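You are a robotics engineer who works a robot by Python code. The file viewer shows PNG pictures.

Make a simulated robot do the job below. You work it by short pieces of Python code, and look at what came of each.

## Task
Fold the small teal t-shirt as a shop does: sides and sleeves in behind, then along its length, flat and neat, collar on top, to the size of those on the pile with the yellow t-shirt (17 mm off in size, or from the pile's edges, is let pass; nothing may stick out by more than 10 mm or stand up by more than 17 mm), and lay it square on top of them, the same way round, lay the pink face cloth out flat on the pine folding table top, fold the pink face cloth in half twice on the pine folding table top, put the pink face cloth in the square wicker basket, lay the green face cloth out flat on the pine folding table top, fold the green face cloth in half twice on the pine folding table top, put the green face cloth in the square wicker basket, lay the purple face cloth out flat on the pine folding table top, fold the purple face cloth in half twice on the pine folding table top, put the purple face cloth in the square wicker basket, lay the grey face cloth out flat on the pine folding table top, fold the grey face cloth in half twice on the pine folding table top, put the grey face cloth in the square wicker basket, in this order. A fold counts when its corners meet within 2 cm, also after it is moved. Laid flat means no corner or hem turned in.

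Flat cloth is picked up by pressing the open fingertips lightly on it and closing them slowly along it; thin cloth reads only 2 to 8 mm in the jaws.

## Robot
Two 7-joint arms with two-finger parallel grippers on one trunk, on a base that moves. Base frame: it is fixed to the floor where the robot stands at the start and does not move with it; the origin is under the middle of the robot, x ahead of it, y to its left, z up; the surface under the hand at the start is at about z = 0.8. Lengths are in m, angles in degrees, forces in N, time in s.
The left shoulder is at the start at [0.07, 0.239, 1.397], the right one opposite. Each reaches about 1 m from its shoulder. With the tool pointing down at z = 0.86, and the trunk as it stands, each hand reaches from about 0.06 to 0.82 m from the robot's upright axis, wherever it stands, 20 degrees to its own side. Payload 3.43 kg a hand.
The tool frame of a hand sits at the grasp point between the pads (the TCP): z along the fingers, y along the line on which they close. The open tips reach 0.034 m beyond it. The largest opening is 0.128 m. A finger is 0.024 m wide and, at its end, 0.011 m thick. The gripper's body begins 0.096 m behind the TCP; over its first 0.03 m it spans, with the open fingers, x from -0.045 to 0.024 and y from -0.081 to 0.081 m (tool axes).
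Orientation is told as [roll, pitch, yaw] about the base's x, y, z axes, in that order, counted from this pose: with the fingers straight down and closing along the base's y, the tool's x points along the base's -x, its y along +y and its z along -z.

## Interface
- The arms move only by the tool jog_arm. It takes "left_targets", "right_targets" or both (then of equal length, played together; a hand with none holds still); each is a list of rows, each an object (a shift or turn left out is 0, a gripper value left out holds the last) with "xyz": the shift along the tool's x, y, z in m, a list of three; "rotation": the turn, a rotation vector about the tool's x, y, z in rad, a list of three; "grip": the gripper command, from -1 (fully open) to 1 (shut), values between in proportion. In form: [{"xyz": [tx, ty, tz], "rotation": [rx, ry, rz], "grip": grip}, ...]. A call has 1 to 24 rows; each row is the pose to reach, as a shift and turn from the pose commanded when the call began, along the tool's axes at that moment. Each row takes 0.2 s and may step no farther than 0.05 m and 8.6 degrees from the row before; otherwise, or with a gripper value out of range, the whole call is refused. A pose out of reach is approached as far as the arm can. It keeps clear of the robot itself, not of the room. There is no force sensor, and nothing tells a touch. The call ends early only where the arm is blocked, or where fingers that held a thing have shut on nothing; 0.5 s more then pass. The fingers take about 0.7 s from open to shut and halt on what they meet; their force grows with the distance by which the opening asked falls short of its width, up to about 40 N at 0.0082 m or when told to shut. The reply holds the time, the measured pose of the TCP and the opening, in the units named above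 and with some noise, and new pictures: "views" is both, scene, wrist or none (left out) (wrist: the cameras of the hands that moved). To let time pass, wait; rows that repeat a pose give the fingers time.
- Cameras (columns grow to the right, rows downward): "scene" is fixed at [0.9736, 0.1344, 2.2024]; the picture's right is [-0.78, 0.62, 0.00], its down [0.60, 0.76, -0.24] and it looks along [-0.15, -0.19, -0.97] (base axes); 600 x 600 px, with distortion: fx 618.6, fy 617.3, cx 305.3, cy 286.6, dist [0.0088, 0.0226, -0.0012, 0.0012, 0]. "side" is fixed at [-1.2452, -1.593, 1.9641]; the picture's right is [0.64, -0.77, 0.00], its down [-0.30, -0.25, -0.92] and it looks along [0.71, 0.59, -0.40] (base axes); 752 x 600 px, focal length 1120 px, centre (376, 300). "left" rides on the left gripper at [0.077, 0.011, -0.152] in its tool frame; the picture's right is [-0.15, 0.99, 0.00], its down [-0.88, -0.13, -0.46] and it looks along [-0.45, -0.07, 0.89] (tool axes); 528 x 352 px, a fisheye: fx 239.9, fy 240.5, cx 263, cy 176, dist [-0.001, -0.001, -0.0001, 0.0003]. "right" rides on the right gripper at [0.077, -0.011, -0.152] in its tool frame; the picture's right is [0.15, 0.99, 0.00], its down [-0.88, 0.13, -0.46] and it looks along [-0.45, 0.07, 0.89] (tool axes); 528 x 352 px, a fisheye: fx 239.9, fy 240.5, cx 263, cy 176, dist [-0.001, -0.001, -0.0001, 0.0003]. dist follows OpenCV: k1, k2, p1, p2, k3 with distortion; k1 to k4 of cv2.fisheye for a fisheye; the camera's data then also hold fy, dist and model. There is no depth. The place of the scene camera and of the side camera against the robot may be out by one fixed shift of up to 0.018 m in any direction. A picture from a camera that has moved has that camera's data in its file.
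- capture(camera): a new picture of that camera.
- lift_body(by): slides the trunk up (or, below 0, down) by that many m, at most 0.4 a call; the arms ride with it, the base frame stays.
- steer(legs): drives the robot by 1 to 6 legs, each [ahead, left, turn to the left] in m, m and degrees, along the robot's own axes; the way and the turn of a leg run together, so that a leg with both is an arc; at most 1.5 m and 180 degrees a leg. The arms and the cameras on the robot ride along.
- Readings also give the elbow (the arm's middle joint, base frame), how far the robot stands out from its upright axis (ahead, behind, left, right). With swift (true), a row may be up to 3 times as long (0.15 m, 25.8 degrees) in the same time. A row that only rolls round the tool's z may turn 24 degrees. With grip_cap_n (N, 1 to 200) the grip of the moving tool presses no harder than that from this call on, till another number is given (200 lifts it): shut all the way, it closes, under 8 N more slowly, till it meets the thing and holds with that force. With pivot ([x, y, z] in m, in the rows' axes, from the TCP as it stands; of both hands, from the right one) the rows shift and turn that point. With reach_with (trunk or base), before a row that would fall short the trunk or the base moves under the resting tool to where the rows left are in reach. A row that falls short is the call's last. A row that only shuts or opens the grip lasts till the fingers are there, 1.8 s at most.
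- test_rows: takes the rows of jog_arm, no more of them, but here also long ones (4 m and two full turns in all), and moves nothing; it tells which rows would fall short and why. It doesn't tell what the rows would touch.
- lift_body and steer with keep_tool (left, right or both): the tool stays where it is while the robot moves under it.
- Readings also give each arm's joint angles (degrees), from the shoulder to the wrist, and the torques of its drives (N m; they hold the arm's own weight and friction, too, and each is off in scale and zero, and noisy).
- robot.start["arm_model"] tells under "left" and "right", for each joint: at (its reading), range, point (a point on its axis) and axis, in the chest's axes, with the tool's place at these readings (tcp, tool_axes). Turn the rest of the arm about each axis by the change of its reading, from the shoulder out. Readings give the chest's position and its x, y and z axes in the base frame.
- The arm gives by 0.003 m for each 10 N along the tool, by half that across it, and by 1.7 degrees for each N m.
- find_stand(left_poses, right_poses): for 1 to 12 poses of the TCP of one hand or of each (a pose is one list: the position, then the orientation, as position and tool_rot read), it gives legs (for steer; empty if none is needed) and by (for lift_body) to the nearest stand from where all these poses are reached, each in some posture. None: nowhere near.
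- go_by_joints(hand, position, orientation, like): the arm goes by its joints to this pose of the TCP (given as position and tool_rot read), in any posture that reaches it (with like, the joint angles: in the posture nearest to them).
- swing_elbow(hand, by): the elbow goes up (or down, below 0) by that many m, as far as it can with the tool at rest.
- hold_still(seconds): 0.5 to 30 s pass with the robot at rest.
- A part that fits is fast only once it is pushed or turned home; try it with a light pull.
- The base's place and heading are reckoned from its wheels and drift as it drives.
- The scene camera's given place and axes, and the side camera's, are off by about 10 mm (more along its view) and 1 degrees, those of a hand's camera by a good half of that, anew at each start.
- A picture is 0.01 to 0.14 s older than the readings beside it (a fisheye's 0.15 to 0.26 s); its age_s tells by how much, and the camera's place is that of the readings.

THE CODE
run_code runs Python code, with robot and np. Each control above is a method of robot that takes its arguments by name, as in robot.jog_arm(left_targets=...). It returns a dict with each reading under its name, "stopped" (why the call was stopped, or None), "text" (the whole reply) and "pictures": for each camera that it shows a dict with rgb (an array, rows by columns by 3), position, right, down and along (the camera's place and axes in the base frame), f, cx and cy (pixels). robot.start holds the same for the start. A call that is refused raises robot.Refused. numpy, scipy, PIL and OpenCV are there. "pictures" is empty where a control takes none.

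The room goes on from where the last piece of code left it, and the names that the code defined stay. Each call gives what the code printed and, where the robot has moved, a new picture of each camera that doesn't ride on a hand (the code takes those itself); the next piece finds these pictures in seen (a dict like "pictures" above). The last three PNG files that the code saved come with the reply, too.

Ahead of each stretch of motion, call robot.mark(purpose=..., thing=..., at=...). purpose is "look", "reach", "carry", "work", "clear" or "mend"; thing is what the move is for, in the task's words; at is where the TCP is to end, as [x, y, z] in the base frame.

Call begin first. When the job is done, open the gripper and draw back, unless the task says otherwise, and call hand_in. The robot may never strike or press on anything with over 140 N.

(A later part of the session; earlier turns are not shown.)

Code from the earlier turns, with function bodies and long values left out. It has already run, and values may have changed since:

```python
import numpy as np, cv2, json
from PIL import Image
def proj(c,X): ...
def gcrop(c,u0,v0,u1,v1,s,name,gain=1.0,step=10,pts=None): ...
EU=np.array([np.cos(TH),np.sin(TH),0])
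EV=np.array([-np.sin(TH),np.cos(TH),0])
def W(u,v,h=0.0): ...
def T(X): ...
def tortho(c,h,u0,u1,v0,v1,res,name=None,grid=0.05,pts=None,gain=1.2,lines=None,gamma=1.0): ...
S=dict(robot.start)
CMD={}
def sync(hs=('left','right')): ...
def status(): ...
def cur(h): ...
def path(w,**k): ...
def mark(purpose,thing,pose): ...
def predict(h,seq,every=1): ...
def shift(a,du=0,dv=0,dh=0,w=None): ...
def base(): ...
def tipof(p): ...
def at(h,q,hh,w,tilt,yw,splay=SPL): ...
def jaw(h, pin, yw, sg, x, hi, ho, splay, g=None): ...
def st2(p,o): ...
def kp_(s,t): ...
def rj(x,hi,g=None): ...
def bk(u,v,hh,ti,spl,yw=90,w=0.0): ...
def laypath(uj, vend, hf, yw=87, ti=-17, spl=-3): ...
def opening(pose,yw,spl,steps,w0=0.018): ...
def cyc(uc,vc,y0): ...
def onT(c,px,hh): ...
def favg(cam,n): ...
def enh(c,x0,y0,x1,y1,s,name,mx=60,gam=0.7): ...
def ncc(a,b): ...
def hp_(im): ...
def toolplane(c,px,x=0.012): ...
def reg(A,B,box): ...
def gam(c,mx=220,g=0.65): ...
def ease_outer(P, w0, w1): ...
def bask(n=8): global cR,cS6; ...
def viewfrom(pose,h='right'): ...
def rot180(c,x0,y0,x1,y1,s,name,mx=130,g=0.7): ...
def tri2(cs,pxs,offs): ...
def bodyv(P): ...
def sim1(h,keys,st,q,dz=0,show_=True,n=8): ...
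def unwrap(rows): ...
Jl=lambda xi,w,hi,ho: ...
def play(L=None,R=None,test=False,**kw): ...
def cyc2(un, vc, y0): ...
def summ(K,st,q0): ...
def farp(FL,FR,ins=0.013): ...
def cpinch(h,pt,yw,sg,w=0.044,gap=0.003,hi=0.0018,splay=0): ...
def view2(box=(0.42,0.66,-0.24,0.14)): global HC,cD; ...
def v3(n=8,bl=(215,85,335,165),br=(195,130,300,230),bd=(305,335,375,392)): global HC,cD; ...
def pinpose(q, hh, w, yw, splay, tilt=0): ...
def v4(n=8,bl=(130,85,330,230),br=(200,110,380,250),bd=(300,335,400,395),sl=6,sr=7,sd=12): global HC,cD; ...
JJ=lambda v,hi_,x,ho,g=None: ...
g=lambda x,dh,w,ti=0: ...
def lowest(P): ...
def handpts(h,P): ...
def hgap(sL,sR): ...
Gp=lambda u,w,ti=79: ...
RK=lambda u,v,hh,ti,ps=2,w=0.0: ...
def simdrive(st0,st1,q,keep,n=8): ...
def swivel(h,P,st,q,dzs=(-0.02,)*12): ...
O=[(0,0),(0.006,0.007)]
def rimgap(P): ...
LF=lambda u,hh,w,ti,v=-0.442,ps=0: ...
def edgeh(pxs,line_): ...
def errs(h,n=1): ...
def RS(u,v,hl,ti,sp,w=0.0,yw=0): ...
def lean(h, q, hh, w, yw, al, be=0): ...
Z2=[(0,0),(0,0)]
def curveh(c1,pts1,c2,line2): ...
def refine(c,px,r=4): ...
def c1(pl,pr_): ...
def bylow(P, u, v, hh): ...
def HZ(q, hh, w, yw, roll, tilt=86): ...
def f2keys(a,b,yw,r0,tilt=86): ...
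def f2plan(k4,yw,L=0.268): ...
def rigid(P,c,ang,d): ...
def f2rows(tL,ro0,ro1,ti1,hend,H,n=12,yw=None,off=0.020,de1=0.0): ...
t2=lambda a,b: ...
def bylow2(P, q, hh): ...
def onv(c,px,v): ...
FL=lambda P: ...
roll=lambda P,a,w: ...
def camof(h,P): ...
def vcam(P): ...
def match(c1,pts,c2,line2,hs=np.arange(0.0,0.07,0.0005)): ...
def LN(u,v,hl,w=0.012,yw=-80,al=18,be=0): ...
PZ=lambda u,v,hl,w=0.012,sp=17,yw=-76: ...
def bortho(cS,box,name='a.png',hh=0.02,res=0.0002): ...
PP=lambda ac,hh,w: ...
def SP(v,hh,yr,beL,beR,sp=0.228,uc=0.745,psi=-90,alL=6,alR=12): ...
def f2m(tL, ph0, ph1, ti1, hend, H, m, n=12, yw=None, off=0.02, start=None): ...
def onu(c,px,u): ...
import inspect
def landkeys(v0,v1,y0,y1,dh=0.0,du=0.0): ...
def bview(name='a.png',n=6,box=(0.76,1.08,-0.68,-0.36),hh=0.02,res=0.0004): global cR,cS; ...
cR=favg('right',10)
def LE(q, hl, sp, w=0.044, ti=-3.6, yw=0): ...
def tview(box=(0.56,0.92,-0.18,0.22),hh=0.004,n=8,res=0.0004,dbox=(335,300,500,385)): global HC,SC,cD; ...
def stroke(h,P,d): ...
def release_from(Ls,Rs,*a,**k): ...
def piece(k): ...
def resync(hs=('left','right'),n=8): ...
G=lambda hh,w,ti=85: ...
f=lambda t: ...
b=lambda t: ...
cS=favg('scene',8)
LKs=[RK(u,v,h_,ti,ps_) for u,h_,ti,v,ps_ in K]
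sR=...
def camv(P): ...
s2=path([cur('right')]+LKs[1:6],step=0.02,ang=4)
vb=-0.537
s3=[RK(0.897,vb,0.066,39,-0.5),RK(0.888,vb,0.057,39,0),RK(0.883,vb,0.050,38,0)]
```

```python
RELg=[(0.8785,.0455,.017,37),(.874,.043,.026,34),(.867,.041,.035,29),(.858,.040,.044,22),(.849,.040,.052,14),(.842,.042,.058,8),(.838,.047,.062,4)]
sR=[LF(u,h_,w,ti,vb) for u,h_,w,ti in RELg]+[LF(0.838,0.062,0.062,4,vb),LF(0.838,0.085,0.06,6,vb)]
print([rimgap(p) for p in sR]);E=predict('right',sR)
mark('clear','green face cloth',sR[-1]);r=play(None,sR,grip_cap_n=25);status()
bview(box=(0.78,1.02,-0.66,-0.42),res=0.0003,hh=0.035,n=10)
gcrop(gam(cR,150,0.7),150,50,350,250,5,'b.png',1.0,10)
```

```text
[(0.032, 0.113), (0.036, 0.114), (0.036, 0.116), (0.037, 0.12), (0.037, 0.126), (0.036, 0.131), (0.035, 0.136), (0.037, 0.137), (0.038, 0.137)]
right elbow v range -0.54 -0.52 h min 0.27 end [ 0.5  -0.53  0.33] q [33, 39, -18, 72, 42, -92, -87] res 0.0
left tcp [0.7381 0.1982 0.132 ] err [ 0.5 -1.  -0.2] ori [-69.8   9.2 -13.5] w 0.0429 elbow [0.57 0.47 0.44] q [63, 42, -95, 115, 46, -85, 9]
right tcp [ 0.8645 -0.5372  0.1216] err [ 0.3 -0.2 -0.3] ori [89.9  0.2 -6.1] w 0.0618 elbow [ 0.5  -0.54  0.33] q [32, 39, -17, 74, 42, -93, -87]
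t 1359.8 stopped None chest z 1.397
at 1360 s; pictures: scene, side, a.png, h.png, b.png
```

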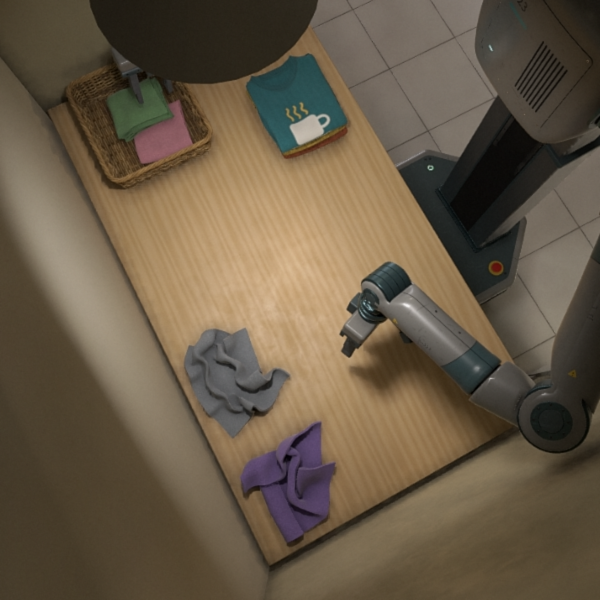

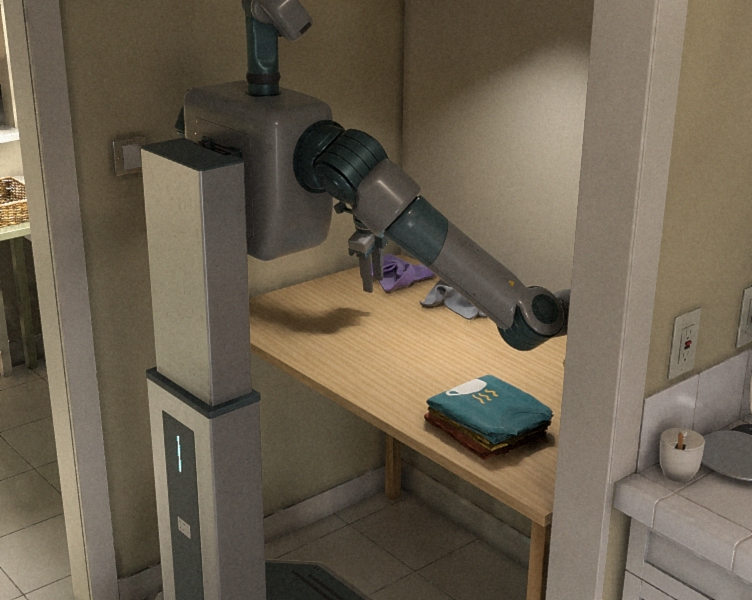

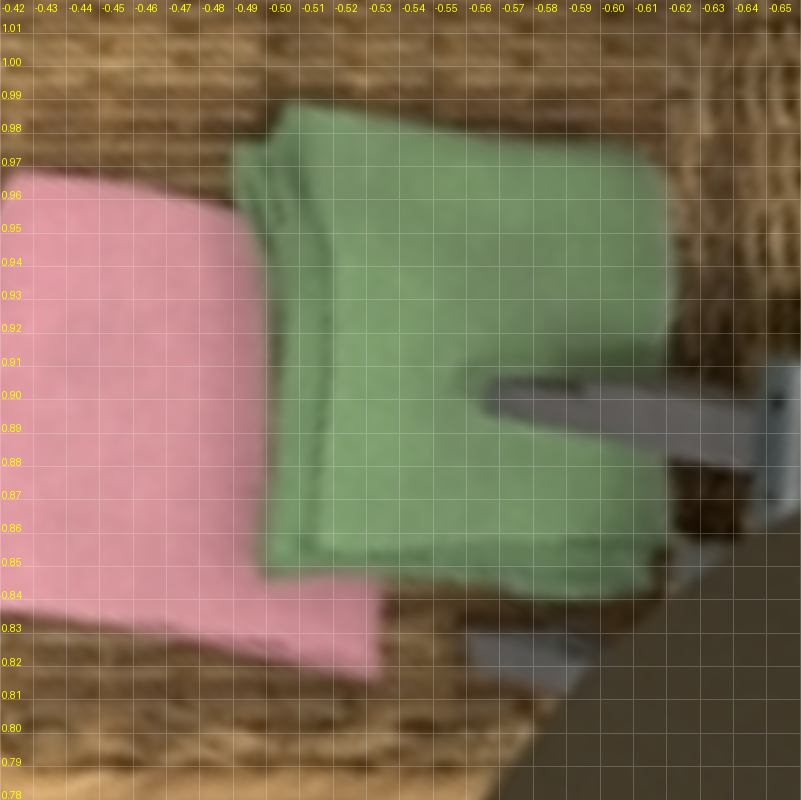

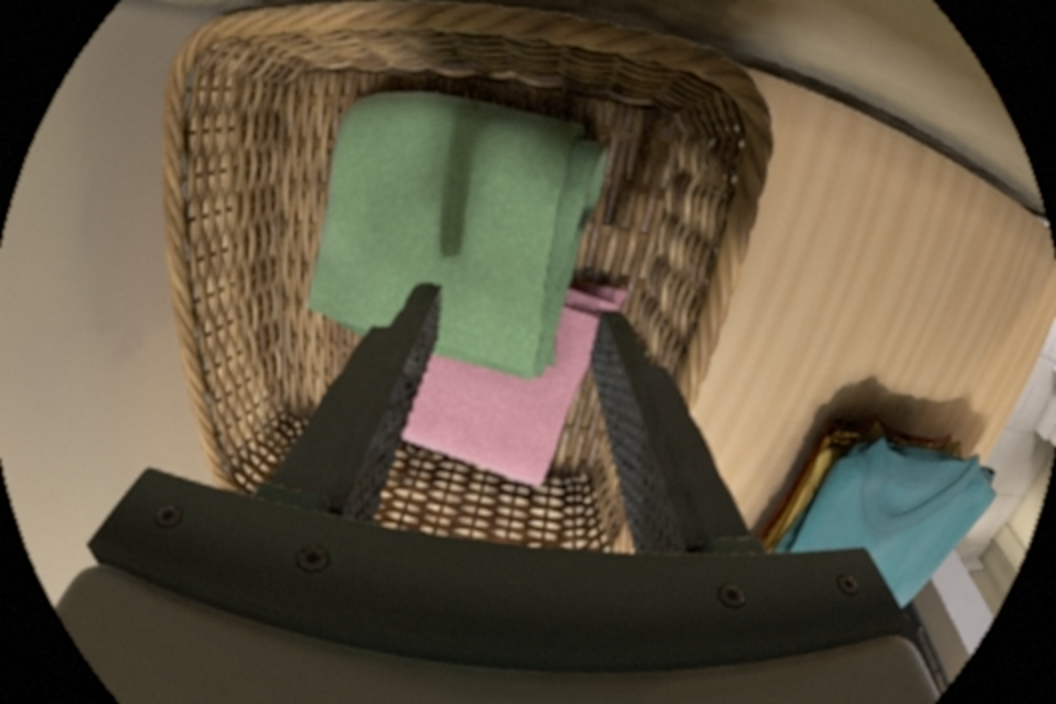

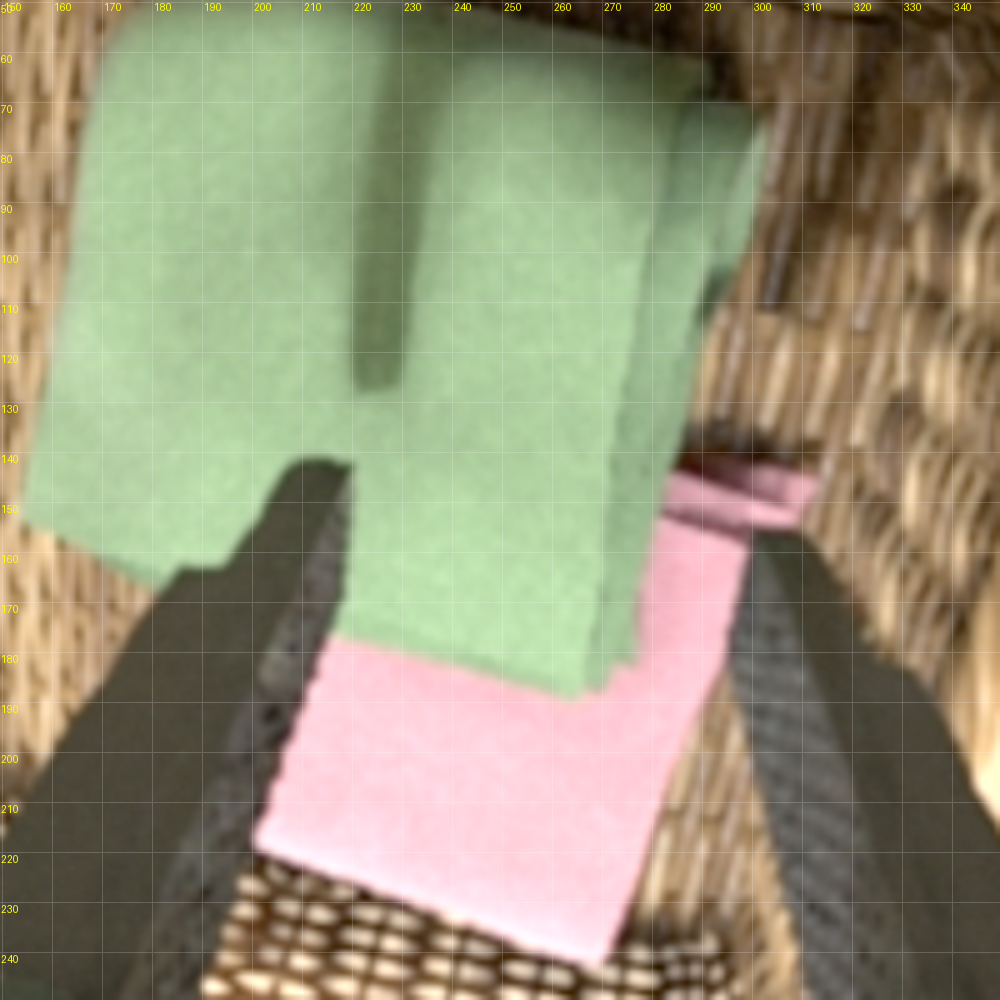

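```python
cR=favg('right',10);gcrop(gam(cR,170,0.8),250,130,325,200,13,'b.png',1.0,5)
def spx(u,v,hh):
    c2=dict(cS);c2['position']=cS['position']-EU*O[1][0]-EV*O[1][1];return proj(c2,W(u,v,hh)[None])[0]
print('g4',tri2([cR,cS],[(266,185),spx(0.855,-0.5155,0.035)],O))
print('g1',tri2([cR,cS],[(277,183),spx(0.8475,-0.4975,0.035)],O))
print('g far top',tri2([cR,cS],[(154,154),spx(0.990,-0.506,0.035)],O))
print('g far bottom',[ (h_,onT(dict(cS,position=cS['position']-EU*O[1][0]-EV*O[1][1]),spx(0.977,-0.490,0.035),h_).round(4)) for h_ in(0.016,0.022)])
for nm,px,hs in(('g4',(266,185),(0.042,0.046)),('g3',(270.5,188),(0.037,0.04)),('g1',(277,183),(0.030,0.033)),('p4',(299.5,158.5),(0.025,0.028)),('p3',(309,154.5),(0.02,0.023)),('p2',(314.5,145),(0.015,0.017))):
    print(nm,[onT(cR,px,h_).round(4) for h_ in hs])
bortho(cS,(0.80,0.88,-0.55,-0.47),'a.png',0.035,0.0001)
```

```text
g4 (array([ 0.857 , -0.5022,  0.0575]), [0.0008, 0.0008])
g1 (array([ 0.8472, -0.4961,  0.0375]), [0.0005, 0.0005])
g far top (array([ 0.9893, -0.5036,  0.0384]), [0.0007, 0.0007])
g far bottom [(0.016, array([ 0.9777, -0.5009,  0.016 ])), (0.022, array([ 0.9775, -0.4975,  0.022 ]))]
g4 [array([ 0.8577, -0.4937,  0.042 ]), array([ 0.8577, -0.4959,  0.046 ])]
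g3 [array([ 0.8524, -0.4883,  0.037 ]), array([ 0.8525, -0.49  ,  0.04  ])]
g1 [array([ 0.8463, -0.4921,  0.03  ]), array([ 0.8465, -0.4936,  0.033 ])]
p4 [array([ 0.828 , -0.5232,  0.025 ]), array([ 0.8283, -0.5243,  0.028 ])]
p3 [array([ 0.8183, -0.5279,  0.02  ]), array([ 0.8188, -0.5289,  0.023 ])]
p2 [array([ 0.8141, -0.538 ,  0.015 ]), array([ 0.8144, -0.5387,  0.017 ])]
at 1360 s; pictures: b.png, a.png
```

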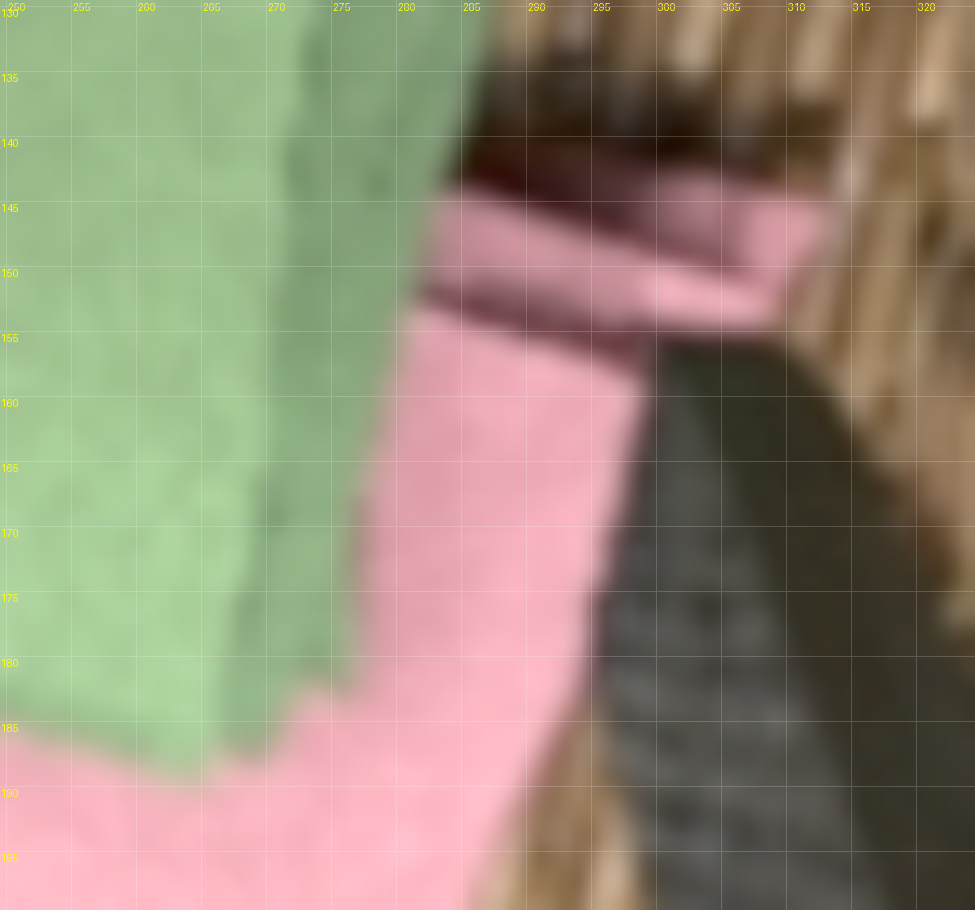

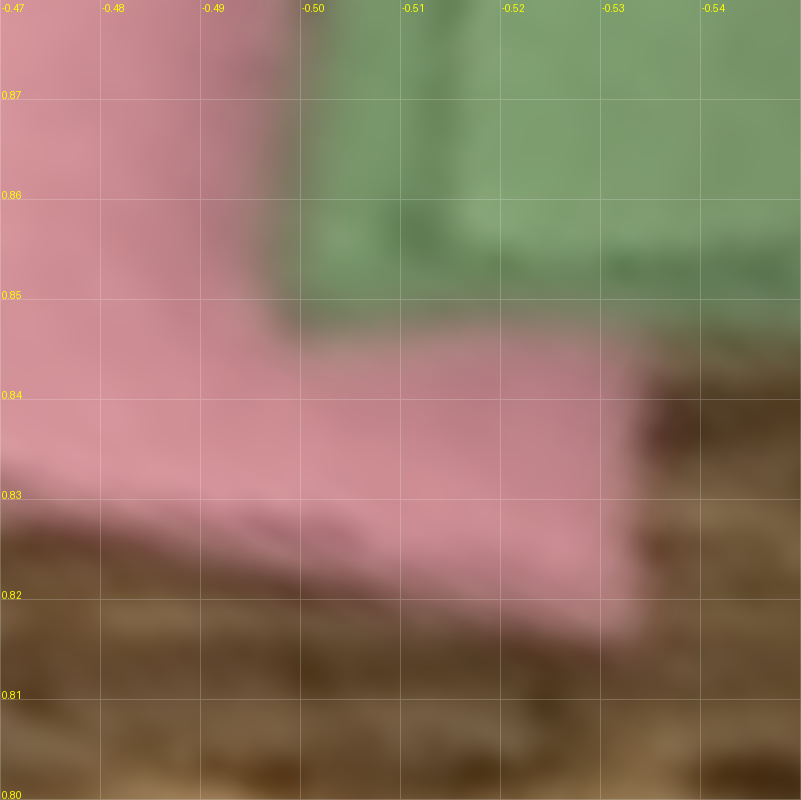

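```python
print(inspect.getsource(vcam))
c1=vcam('right',RK(0.883,vb,0.050,38,0))
for nm,a,b in(('p4',(328.5,196.5),(299.5,158.5)),('p3',(338.5,189),(308,151.5)),('p2',(347.5,181),(314,145))):
    print(nm,tri2([c1,cR],[a,b],Z2))
print(T(c1['position']),T(cR['position']),O,Z2)
```

```text
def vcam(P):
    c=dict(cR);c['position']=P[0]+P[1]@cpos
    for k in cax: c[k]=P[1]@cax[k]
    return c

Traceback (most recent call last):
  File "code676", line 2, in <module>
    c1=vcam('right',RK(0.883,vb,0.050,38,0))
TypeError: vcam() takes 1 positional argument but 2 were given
at 1360 s; pictures: none, as the robot has not moved
```

```python
def vc(P,c=None,h='right'):
    c=c or cR;p,R=CMD[h];d=dict(c);M=P[1]@R.T
    d['position']=P[0]+M@(c['position']-p)
    for k in('right','down','along'): d[k]=M@c[k]
    return d
c1=vc(RK(0.883,vb,0.050,38,0))
for nm,a,b in(('p4',(328.5,196.5),(299.5,158.5)),('p3',(338.5,189),(308,151.5)),('p2',(347.5,181),(314,145))):
    print(nm,tri2([c1,cR],[a,b],Z2))
print(T(c1['position']),T(cR['position']),O,Z2)
```

```text
p4 (array([ 0.8275, -0.5217,  0.021 ]), [0.0001, 0.0001])
p3 (array([ 0.8209, -0.5327,  0.0237]), [0.0004, 0.0004])
p2 (array([ 0.8162, -0.5412,  0.0226]), [0.0009, 0.0009])
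[ 0.78227842 -0.61478494  0.1917038 ] [ 0.85751048 -0.61478494  0.2616818 ] [(0, 0), (0.006, 0.007)] [(0, 0), (0, 0)]
at 1360 s; pictures: none, as the robot has not moved
```

```python
vp=-0.521;pinP=np.array([0.938,vp])
J=lambda hi,ho,w=0.030,pn=pinP: jaw('right',pn,0,-1,w,hi,ho,0)
A=J(0.0415,0.0495)
sR=path([cur('right'),shift(A,dh=0.03),A],step=0.018,ang=6)+[J(0.041,0.046),J(0.041,0.0425),J(0.041,0.0405)]
print([ (lowest(p).round(3).tolist()) for p in sR]);E=predict('right',sR)
mark('mend','pink face cloth',sR[-1]);r=play(None,sR);status()
bview(box=(0.78,1.02,-0.66,-0.42),res=0.0003,hh=0.035,n=10)
cR=favg('right',8);p_=proj(cR,W(0.82,-0.53,0.022)[None])[0].round().astype(int);gcrop(gam(cR,170,0.8),p_[0]-45,p_[1]-30,p_[0]+25,p_[1]+45,13,'b.png',1.0,5)
```

```text
[[0.835, -0.523, 0.084], [0.922, -0.52, 0.083], [0.931, -0.516, 0.077], [0.94, -0.513, 0.071], [0.947, -0.51, 0.062], [0.949, -0.509, 0.046], [0.949, -0.509, 0.039], [0.949, -0.509, 0.039], [0.949, -0.509, 0.04], [0.897, -0.509, 0.04]]
right elbow v range -0.52 -0.42 h min 0.34 end [ 0.59 -0.47  0.36] q [47, 28, -22, 42, 35, -85, -96] res 0.0332
STOPPED/SHORT 0.0326 time_s: 1362.0
left_position: [0.7593, 0.0632, 0.9299]
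left_tool_rot: [15.9, 3.7, -78.2]
left_width: 0.0429
left_joint angles: [62.9, 42.2, -94.7, 115.4, 46.0, -84.6, 9.5]
left_joint torques: [29.27, 2.23, 10.28, 0.23, 0.01, -0.36, 0.08]
left_elbow: [0.642, 0.361, 1.24]
right_position: [0.8151, -0.6809, 0.9052]
right_tool_rot: [11.4, 0.0, 79.8]
right_width: 0.0307
right_joint angles: [64.0, 22.7, -29.6, 12.6, 34.6, -86.7, -104.9]
right_joint torques: [29.34, 6.0, 1.27, 6.85, -0.2, -0.23, 0.21]
r
left tcp [0.7382 0.1985 0.1319] err [ 0.5 -0.7 -0.3] ori [-69.8   9.2 -13.5] w 0.0429 elbow [0.57 0.47 0.44] q [63, 42, -95, 115, 46, -85, 10]
right tcp [ 0.923  -0.5244  0.1072] err [0. 0. 0.] ori [89.9  0.  11.4] w 0.0307 elbow [ 0.66 -0.42  0.45] q [64, 23, -30, 13, 35, -87, -105]
t 1362.0 stopped None chest z 1.397
at 1362 s; pictures: scene, side, a.png, h.png, b.png
```

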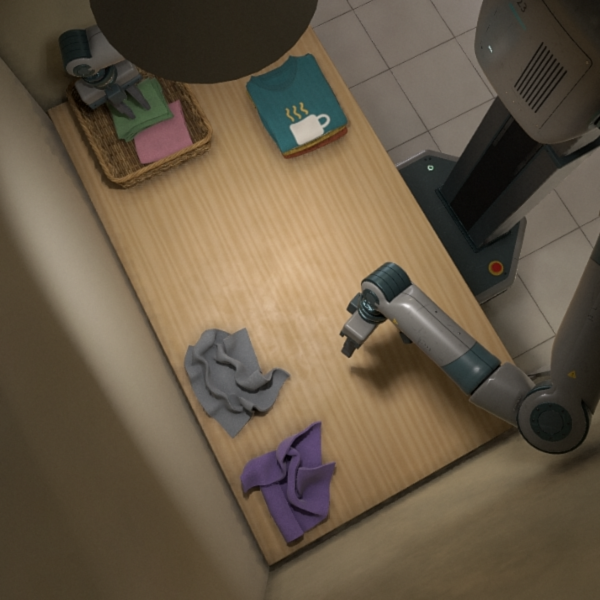

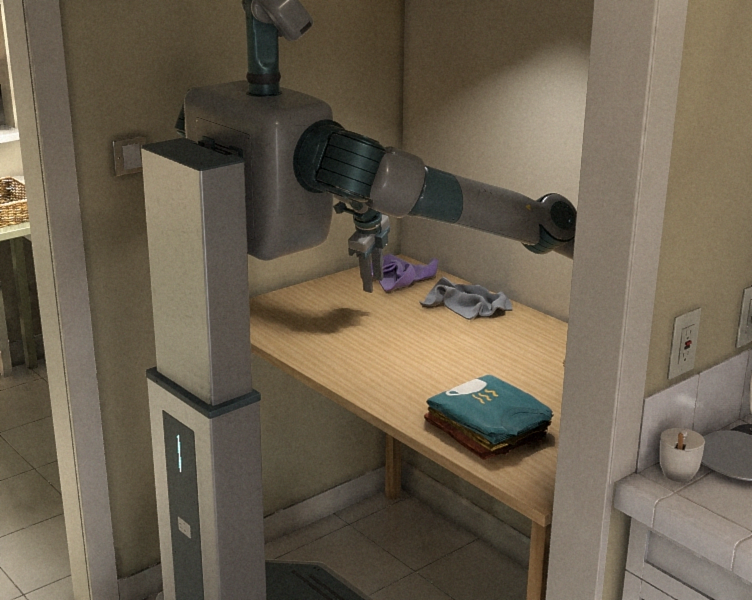

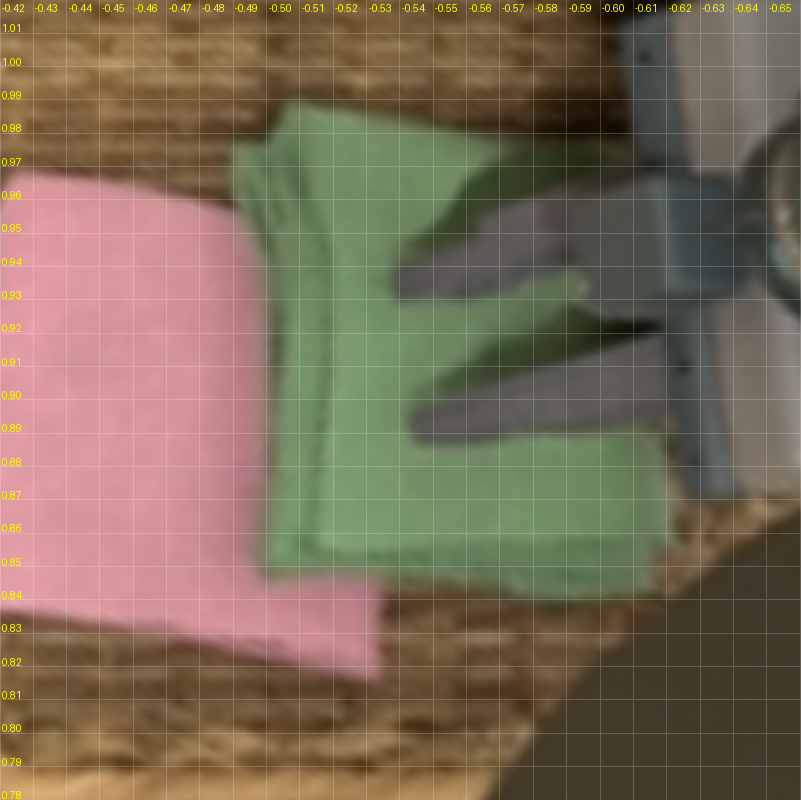

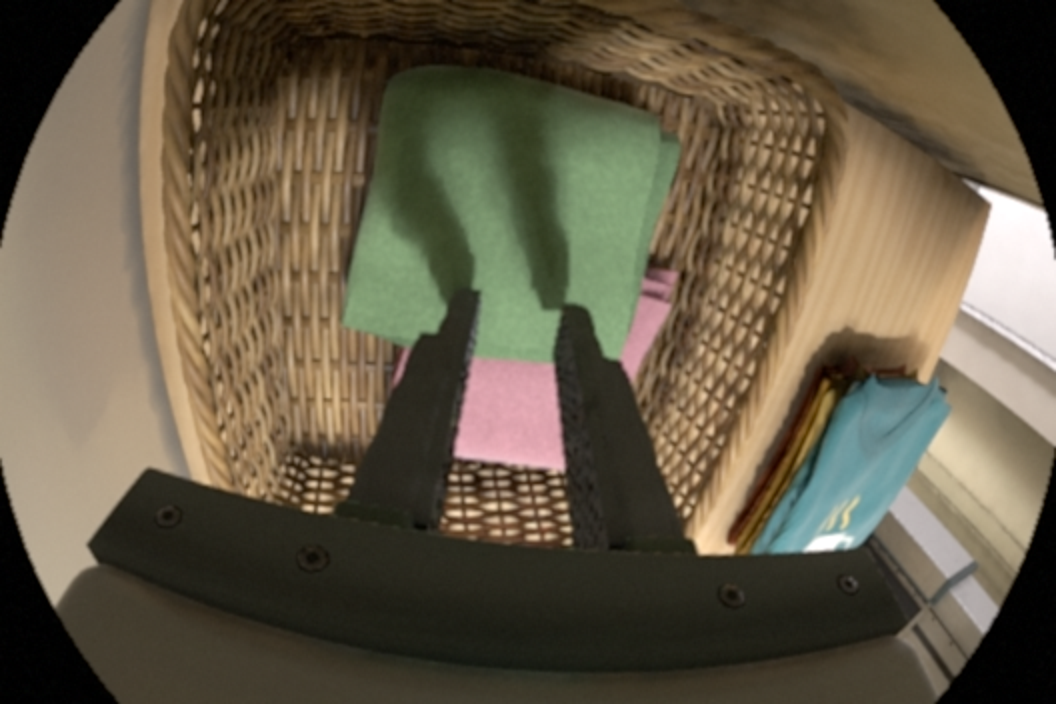

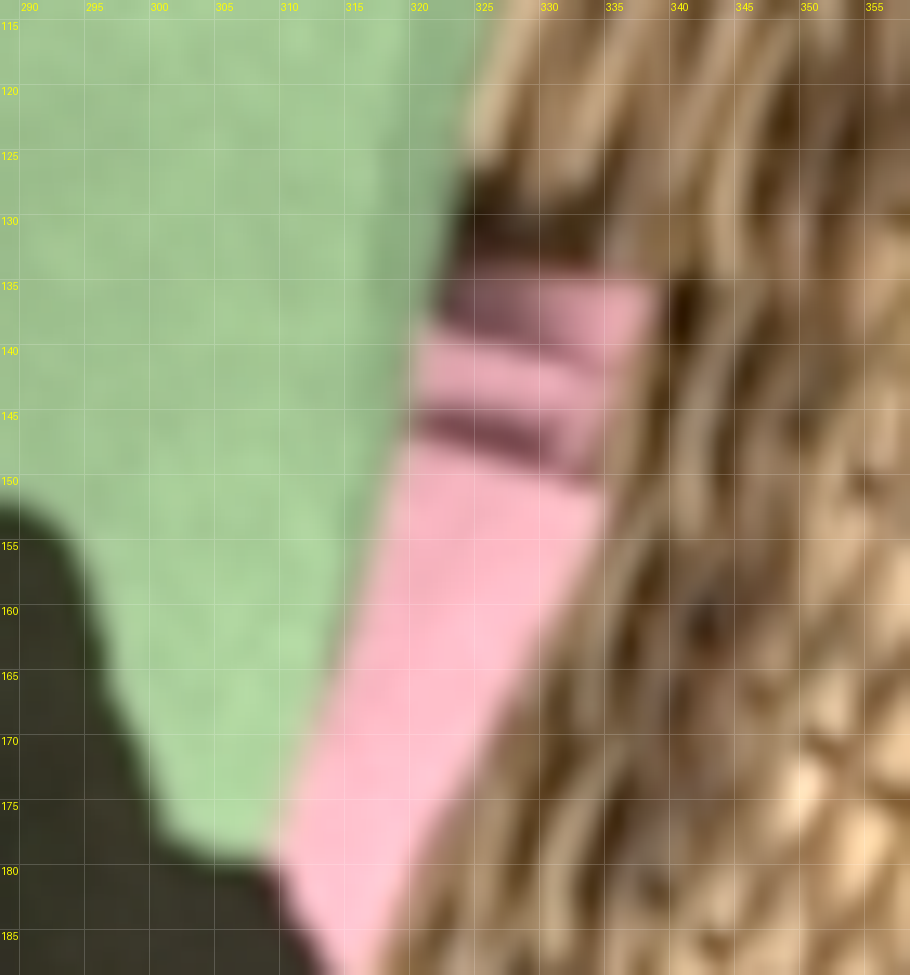

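```python
c3=cR
c2=dict(c1)  # earlier views rebuilt
Pprev=LF(0.838,0.085,0.06,6,vb)
c1=vc(RK(0.883,vb,0.050,38,0));c2=vc(Pprev)
for nm,a,b,c in(('p4',(328.5,196.5),(299.5,158.5),(335,151.5)),('p3',(338.5,189),(308,151.5),(336,142.5)),('p2',(347.5,181),(314,145),(339.5,135))):
    print(nm,tri2([c1,c2,c3],[a,b,c],[(0,0)]*3),tri2([c2,c3],[b,c],Z2),tri2([c1,c3],[a,c],Z2))
```

```text
p4 (array([ 0.8259, -0.5263,  0.0332]), [0.0022, 0.003, 0.0023]) (array([ 0.8301, -0.5292,  0.043 ]), [0.0007, 0.0007]) (array([ 0.8241, -0.5263,  0.033 ]), [0.0015, 0.0015])
p3 (array([ 0.8206, -0.5328,  0.025 ]), [0.0006, 0.0003, 0.0005]) (array([ 0.8209, -0.5328,  0.0261]), [0.0001, 0.0001]) (array([ 0.8204, -0.5329,  0.025 ]), [0.0005, 0.0005])
p2 (array([ 0.8161, -0.5406,  0.0217]), [0.0008, 0.0008, 0.0002]) (array([ 0.8155, -0.5399,  0.0207]), [0.0003, 0.0003]) (array([ 0.8164, -0.5409,  0.0217]), [0.0004, 0.0004])
at 1362 s; pictures: none, as the robot has not moved
```

```python
SC=favg('scene',20);tortho(gam(SC,150,0.8),0.012,0.85,1.13,0.28,0.54,0.00025,'a.png',grid=0.02,gain=1.0)
cL=favg('left',12);gcrop(gam(cL,200,0.9),345,0,475,125,8,'e.png',1.0,10)
cD=favg('side',16);gcrop(gam(cD,170,0.9),360,245,450,300,13,'d.png',1.0,10)
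```

```text
at 1362 s; pictures: a.png, e.png, d.png
```

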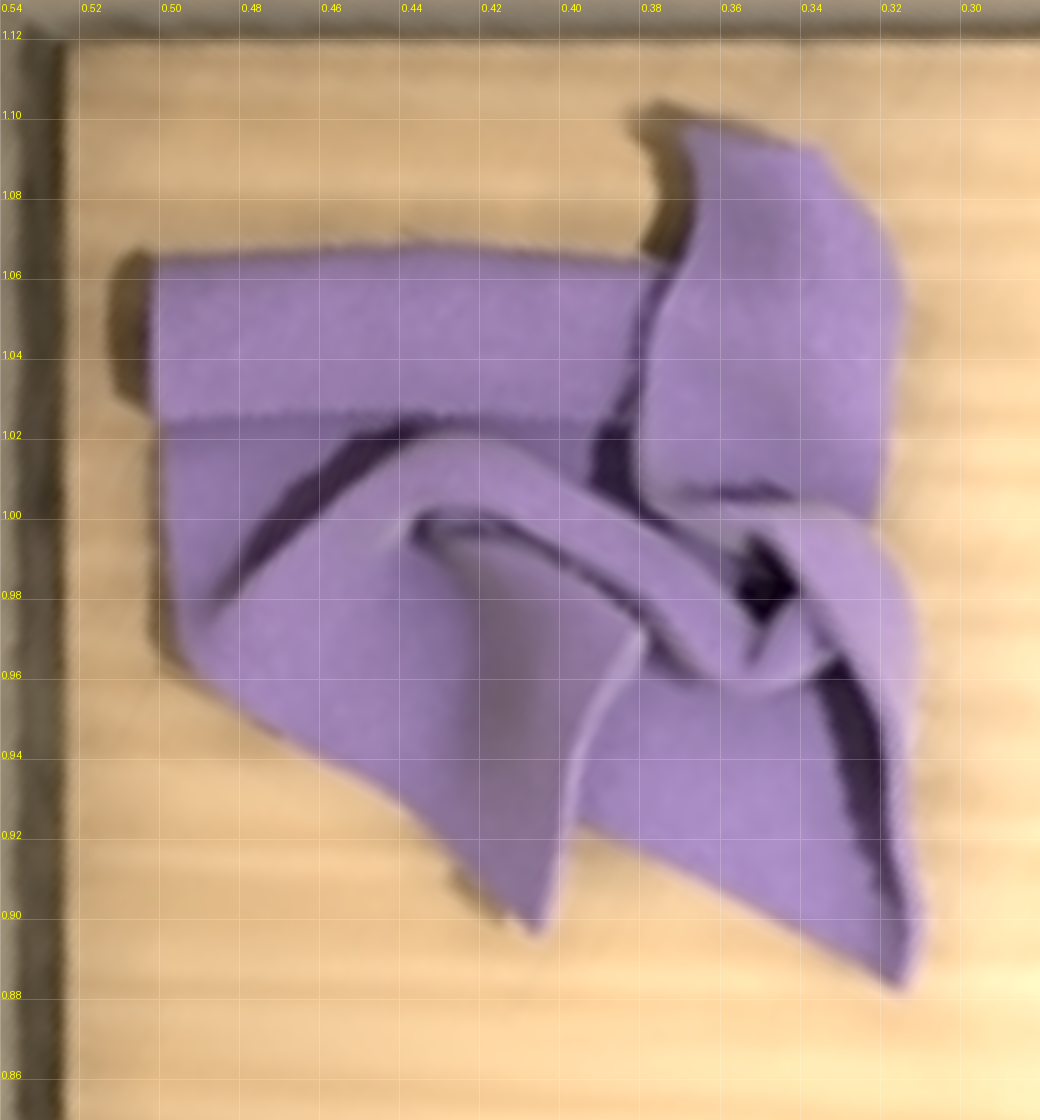

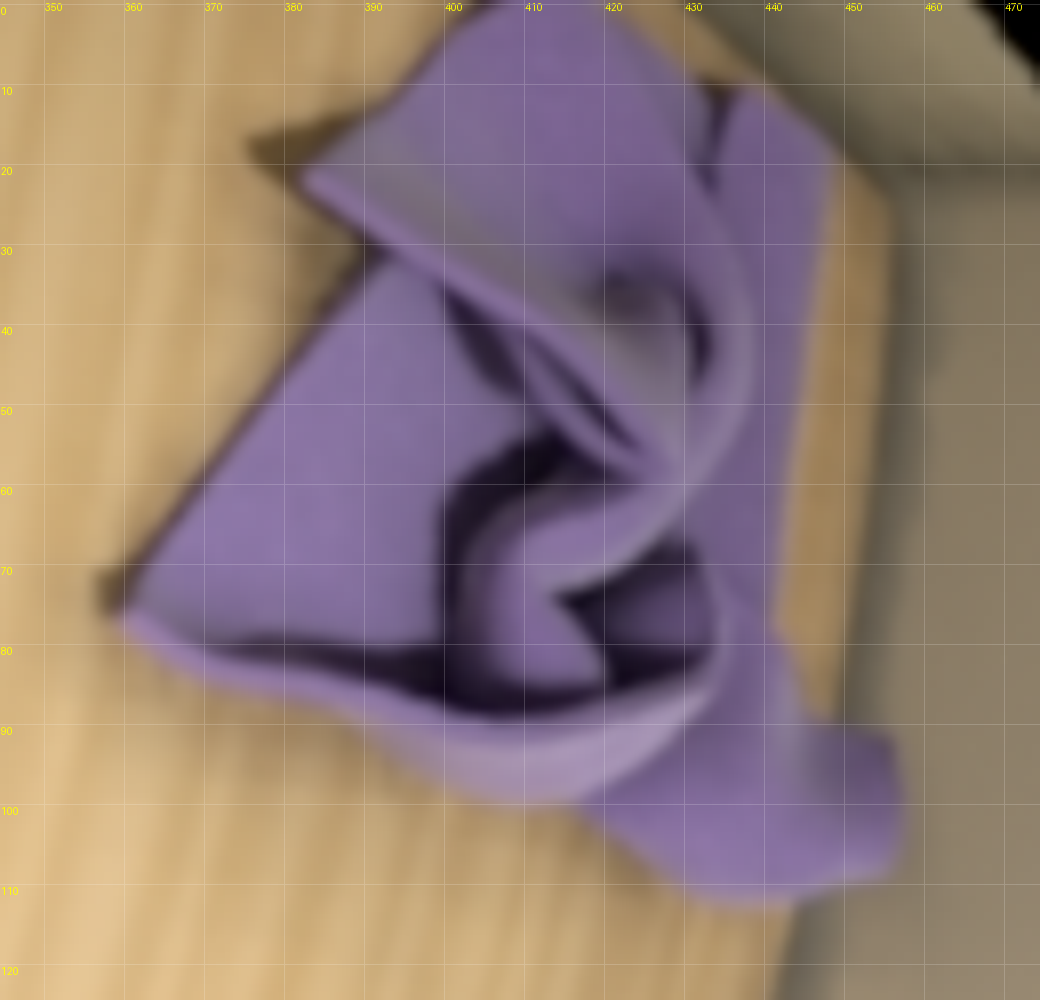

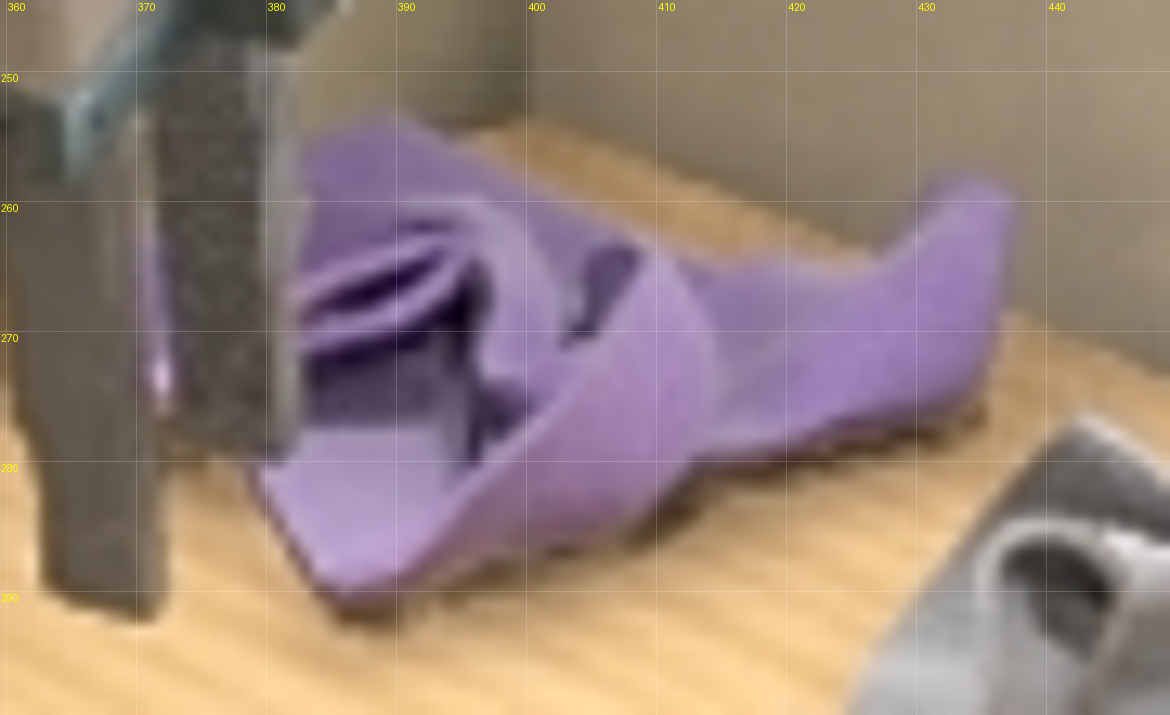

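```python
st=base();qL=np.array(S['left_joint angles'],float)
pq=np.array([0.933,0.364])
for sp,yw in((-26,0),(-30,-10),(-30,10)):
    E_=lambda q,hl:LE(q,hl,sp,0.004,0,yw)
    keys=[('c',cur('left')),('a',E_(pq+(0,-0.02),0.05)),('p',E_(pq,0.0032)),('m',E_(pq+(-0.13,-0.025),0.0032)),('e',E_(pq+(-0.255,-0.06),0.0032)),('f',E_(pq+(-0.29,-0.2),0.0032))]
    print(sp,yw);sim1('left',keys,st,qL.copy())
RH=at('right',(0.78,-0.27),0.10,0.044,0,-10,0)
sR=path([cur('right'),at('right',(0.895,-0.505),0.125,0.034,-2,0,0),at('right',(0.83,-0.38),0.138,0.04,0,-5,0),RH],step=0.035)
E=predict('right',sR);r=play(None,sR,test=True)
```

```text
-26 0
   c      el [0.57 0.47 0.44] ev 0.47 0.47 wrist(chest) [ 0.47  0.19 -0.24] q [63, 42, -95, 115, 46, -84, 9] 
   a      el [0.65 0.35 0.45] ev 0.35 0.47 wrist(chest) [ 0.72  0.26 -0.3 ] q [69, 23, -101, 50, 64, -78, -54] 
   p      el [0.65 0.33 0.42] ev 0.33 0.35 wrist(chest) [ 0.72  0.28 -0.35] q [65, 20, -101, 39, 64, -71, -59] 
   m      el [0.6  0.43 0.44] ev 0.35 0.43 wrist(chest) [ 0.59  0.26 -0.35] q [65, 35, -105, 80, 56, -80, -33] 
   e      el [0.57 0.47 0.42] ev 0.44 0.47 wrist(chest) [ 0.46  0.22 -0.35] q [61, 41, -108, 103, 49, -87, -15] 
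   f      el [0.61 0.37 0.38] ev 0.37 0.46 wrist(chest) [ 0.43  0.09 -0.35] q [57, 26, -106, 104, 51, -97, -2] 
-30 -10
   c      el [0.57 0.47 0.44] ev 0.47 0.47 wrist(chest) [ 0.47  0.19 -0.24] q [63, 42, -95, 115, 46, -84, 9] 
   a      el [0.65 0.36 0.45] ev 0.36 0.47 wrist(chest) [ 0.7   0.24 -0.31] q [70, 25, -105, 57, 58, -76, -55] 
   p      el [0.64 0.34 0.42] ev 0.34 0.36 wrist(chest) [ 0.7   0.26 -0.36] q [66, 22, -105, 47, 58, -70, -59] 
   m      el [0.6  0.43 0.44] ev 0.36 0.43 wrist(chest) [ 0.57  0.24 -0.36] q [65, 35, -108, 84, 50, -80, -36] 
   e      el [0.58 0.46 0.42] ev 0.44 0.46 wrist(chest) [ 0.44  0.21 -0.36] q [61, 39, -111, 105, 44, -90, -18] 
   f      el [0.61 0.35 0.37] ev 0.35 0.45 wrist(chest) [ 0.4   0.07 -0.36] q [57, 24, -109, 105, 47, -101, -7] 
-30 10
   c      el [0.57 0.47 0.44] ev 0.47 0.47 wrist(chest) [ 0.47  0.19 -0.24] q [63, 42, -95, 115, 46, -84, 9] 
   a      el [0.66 0.31 0.44] ev 0.31 0.47 wrist(chest) [ 0.74  0.24 -0.31] q [68, 17, -100, 39, 64, -82, -50] 
   p      el [0.66 0.26 0.41] ev 0.26 0.3 wrist(chest) [ 0.74  0.26 -0.36] q [63, 11, -100, 20, 65, -74, -59] 
   m      el [0.61 0.41 0.43] ev 0.3 0.41 wrist(chest) [ 0.61  0.24 -0.36] q [64, 32, -104, 74, 59, -85, -27] 
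   e      el [0.58 0.45 0.42] ev 0.41 0.45 wrist(chest) [ 0.49  0.21 -0.36] q [60, 38, -106, 99, 54, -92, -8] 
   f      el [0.61 0.35 0.37] ev 0.35 0.44 wrist(chest) [ 0.45  0.07 -0.36] q [57, 23, -104, 99, 57, -101, 5] 
right elbow v range -0.5 -0.42 h min 0.25 end [ 0.5  -0.42  0.25] q [27, 21, -25, 100, 32, -115, -49] res 0.0001
test 11 rows: every row is in reach
at 1362 s; pictures: scene, side
```

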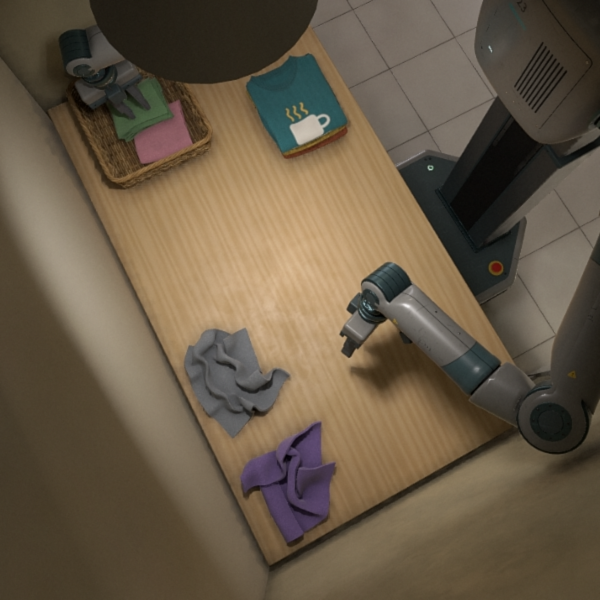

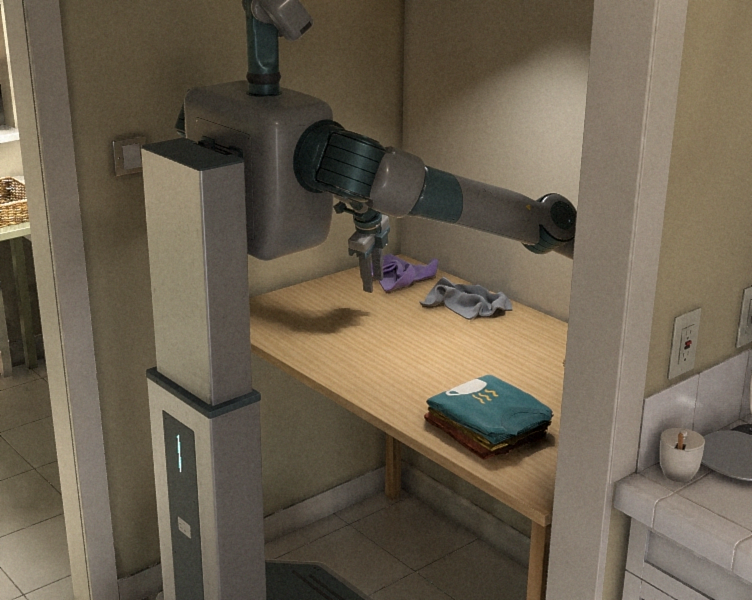

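```python
E_=lambda q,hl,sp=-30,yw=-10:LE(q,hl,sp,0.004,0,yw)
PR=E_(pq,0.0032)
sL=path([cur('left'),E_(pq+(-0.06,-0.06),0.085,-22,-2),E_(pq+(-0.003,-0.019),0.036),PR],step=0.026,ang=6)
RH=at('right',(0.78,-0.27),0.10,0.044,10,-10,0)
sR=path([cur('right'),at('right',(0.895,-0.505),0.125,0.034,0,0,0),at('right',(0.83,-0.38),0.138,0.04,6,-5,0),RH],step=0.035)
EL=predict('left',sL);ER=predict('right',sR);r=play(sL,sR,test=True)
if 'every row' in r['text']:
    mark('reach','purple face cloth',PR);r=play(sL,sR,grip_cap_n=20);status()
cL=favg('left',4);Image.fromarray(gam(cL,200,0.8)['rgb']).resize((1056,704),Image.BICUBIC).save('h.png')
```

```text
left elbow v range 0.34 0.47 h min 0.42 end [0.64 0.34 0.42] q [66, 22, -104, 46, 58, -70, -60] res 0.0
right elbow v range -0.5 -0.43 h min 0.24 end [ 0.47 -0.43  0.24] q [22, 23, -26, 108, 26, -109, -48] res 0.0002
test 13 rows: every row is in reach
left tcp [0.9328 0.3561 0.0404] err [ 0.9 -1.4  1.8] ori [-101.7   29.5   -5.8] w 0.0041 elbow [0.64 0.35 0.42] q [65, 23, -102, 48, 56, -71, -59]
right tcp [ 0.7696 -0.2692  0.1343] err [-4.6 -0.3  0.8] ori [ 80.2  -1.7 -10.1] w 0.0447 elbow [ 0.48 -0.47  0.26] q [25, 29, -34, 110, 32, -106, -40]
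t 1365.7 stopped None chest z 1.3969
at 1366 s; pictures: scene, side, h.png
```

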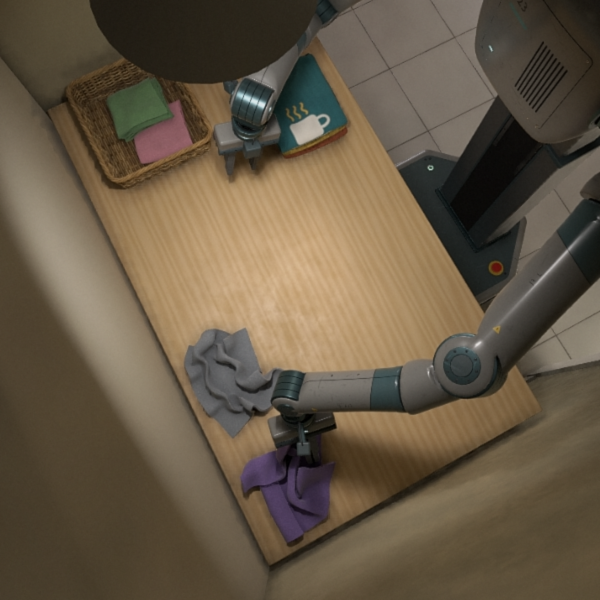

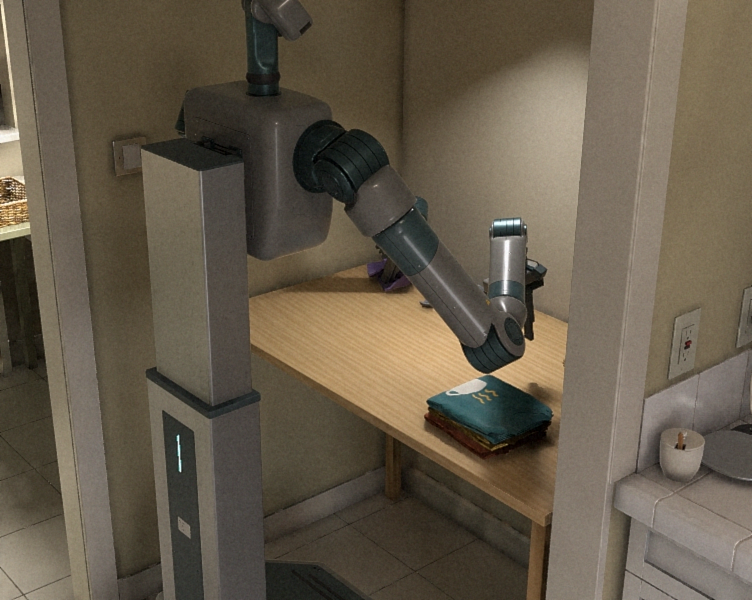

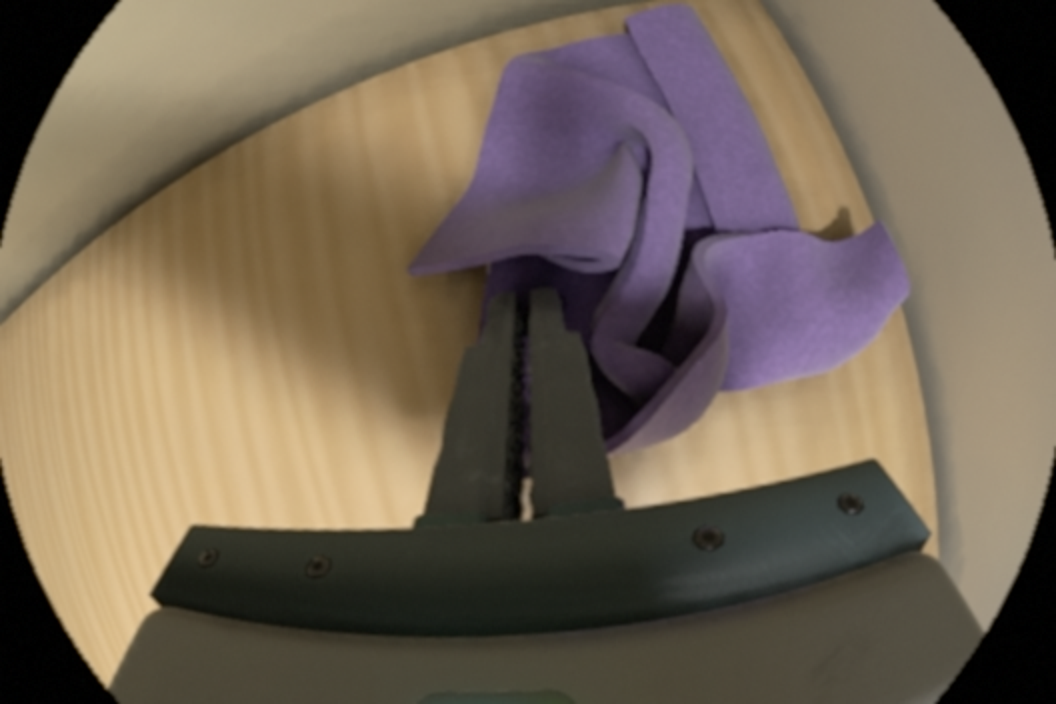

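```python
sync(('right',))
K=[(0,0),(-0.12,-0.015),(-0.20,-0.035),(-0.27,-0.075)]
sL=path([E_(pq+d,0.0036) for d in K],step=0.028)
EL=predict('left',sL)
mark('work','purple face cloth',sL[-1]);r=play(sL,None);status()
SC=favg('scene',8);tortho(gam(SC,200,0.8),0.008,0.56,1.02,0.10,0.55,0.0005,'a.png',grid=0.02,gain=1.0)
cL=favg('left',4);Image.fromarray(gam(cL,200,0.8)['rgb']).resize((1056,704),Image.BICUBIC).save('h.png')
cD=favg('side',6);gcrop(gam(cD,200,0.8),270,250,440,350,7,'d.png',1.0,10)
```

```text
left elbow v range 0.35 0.46 h min 0.41 end [0.57 0.45 0.41] q [59, 39, -109, 107, 42, -93, -18] res 0.0002
left tcp [0.6633 0.2825 0.0404] err [ 1.4 -0.   1.4] ori [-101.6   29.6   -5.9] w 0.0041 elbow [0.57 0.45 0.42] q [60, 39, -110, 108, 43, -92, -16]
right tcp [ 0.77   -0.2688  0.1342] err [ 0.4  0.5 -0.1] ori [ 80.2  -1.7 -10.1] w 0.0447 elbow [ 0.48 -0.47  0.26] q [25, 29, -34, 110, 32, -106, -40]
t 1368.6 stopped None chest z 1.3971
at 1369 s; pictures: scene, side, a.png, h.png, d.png
```

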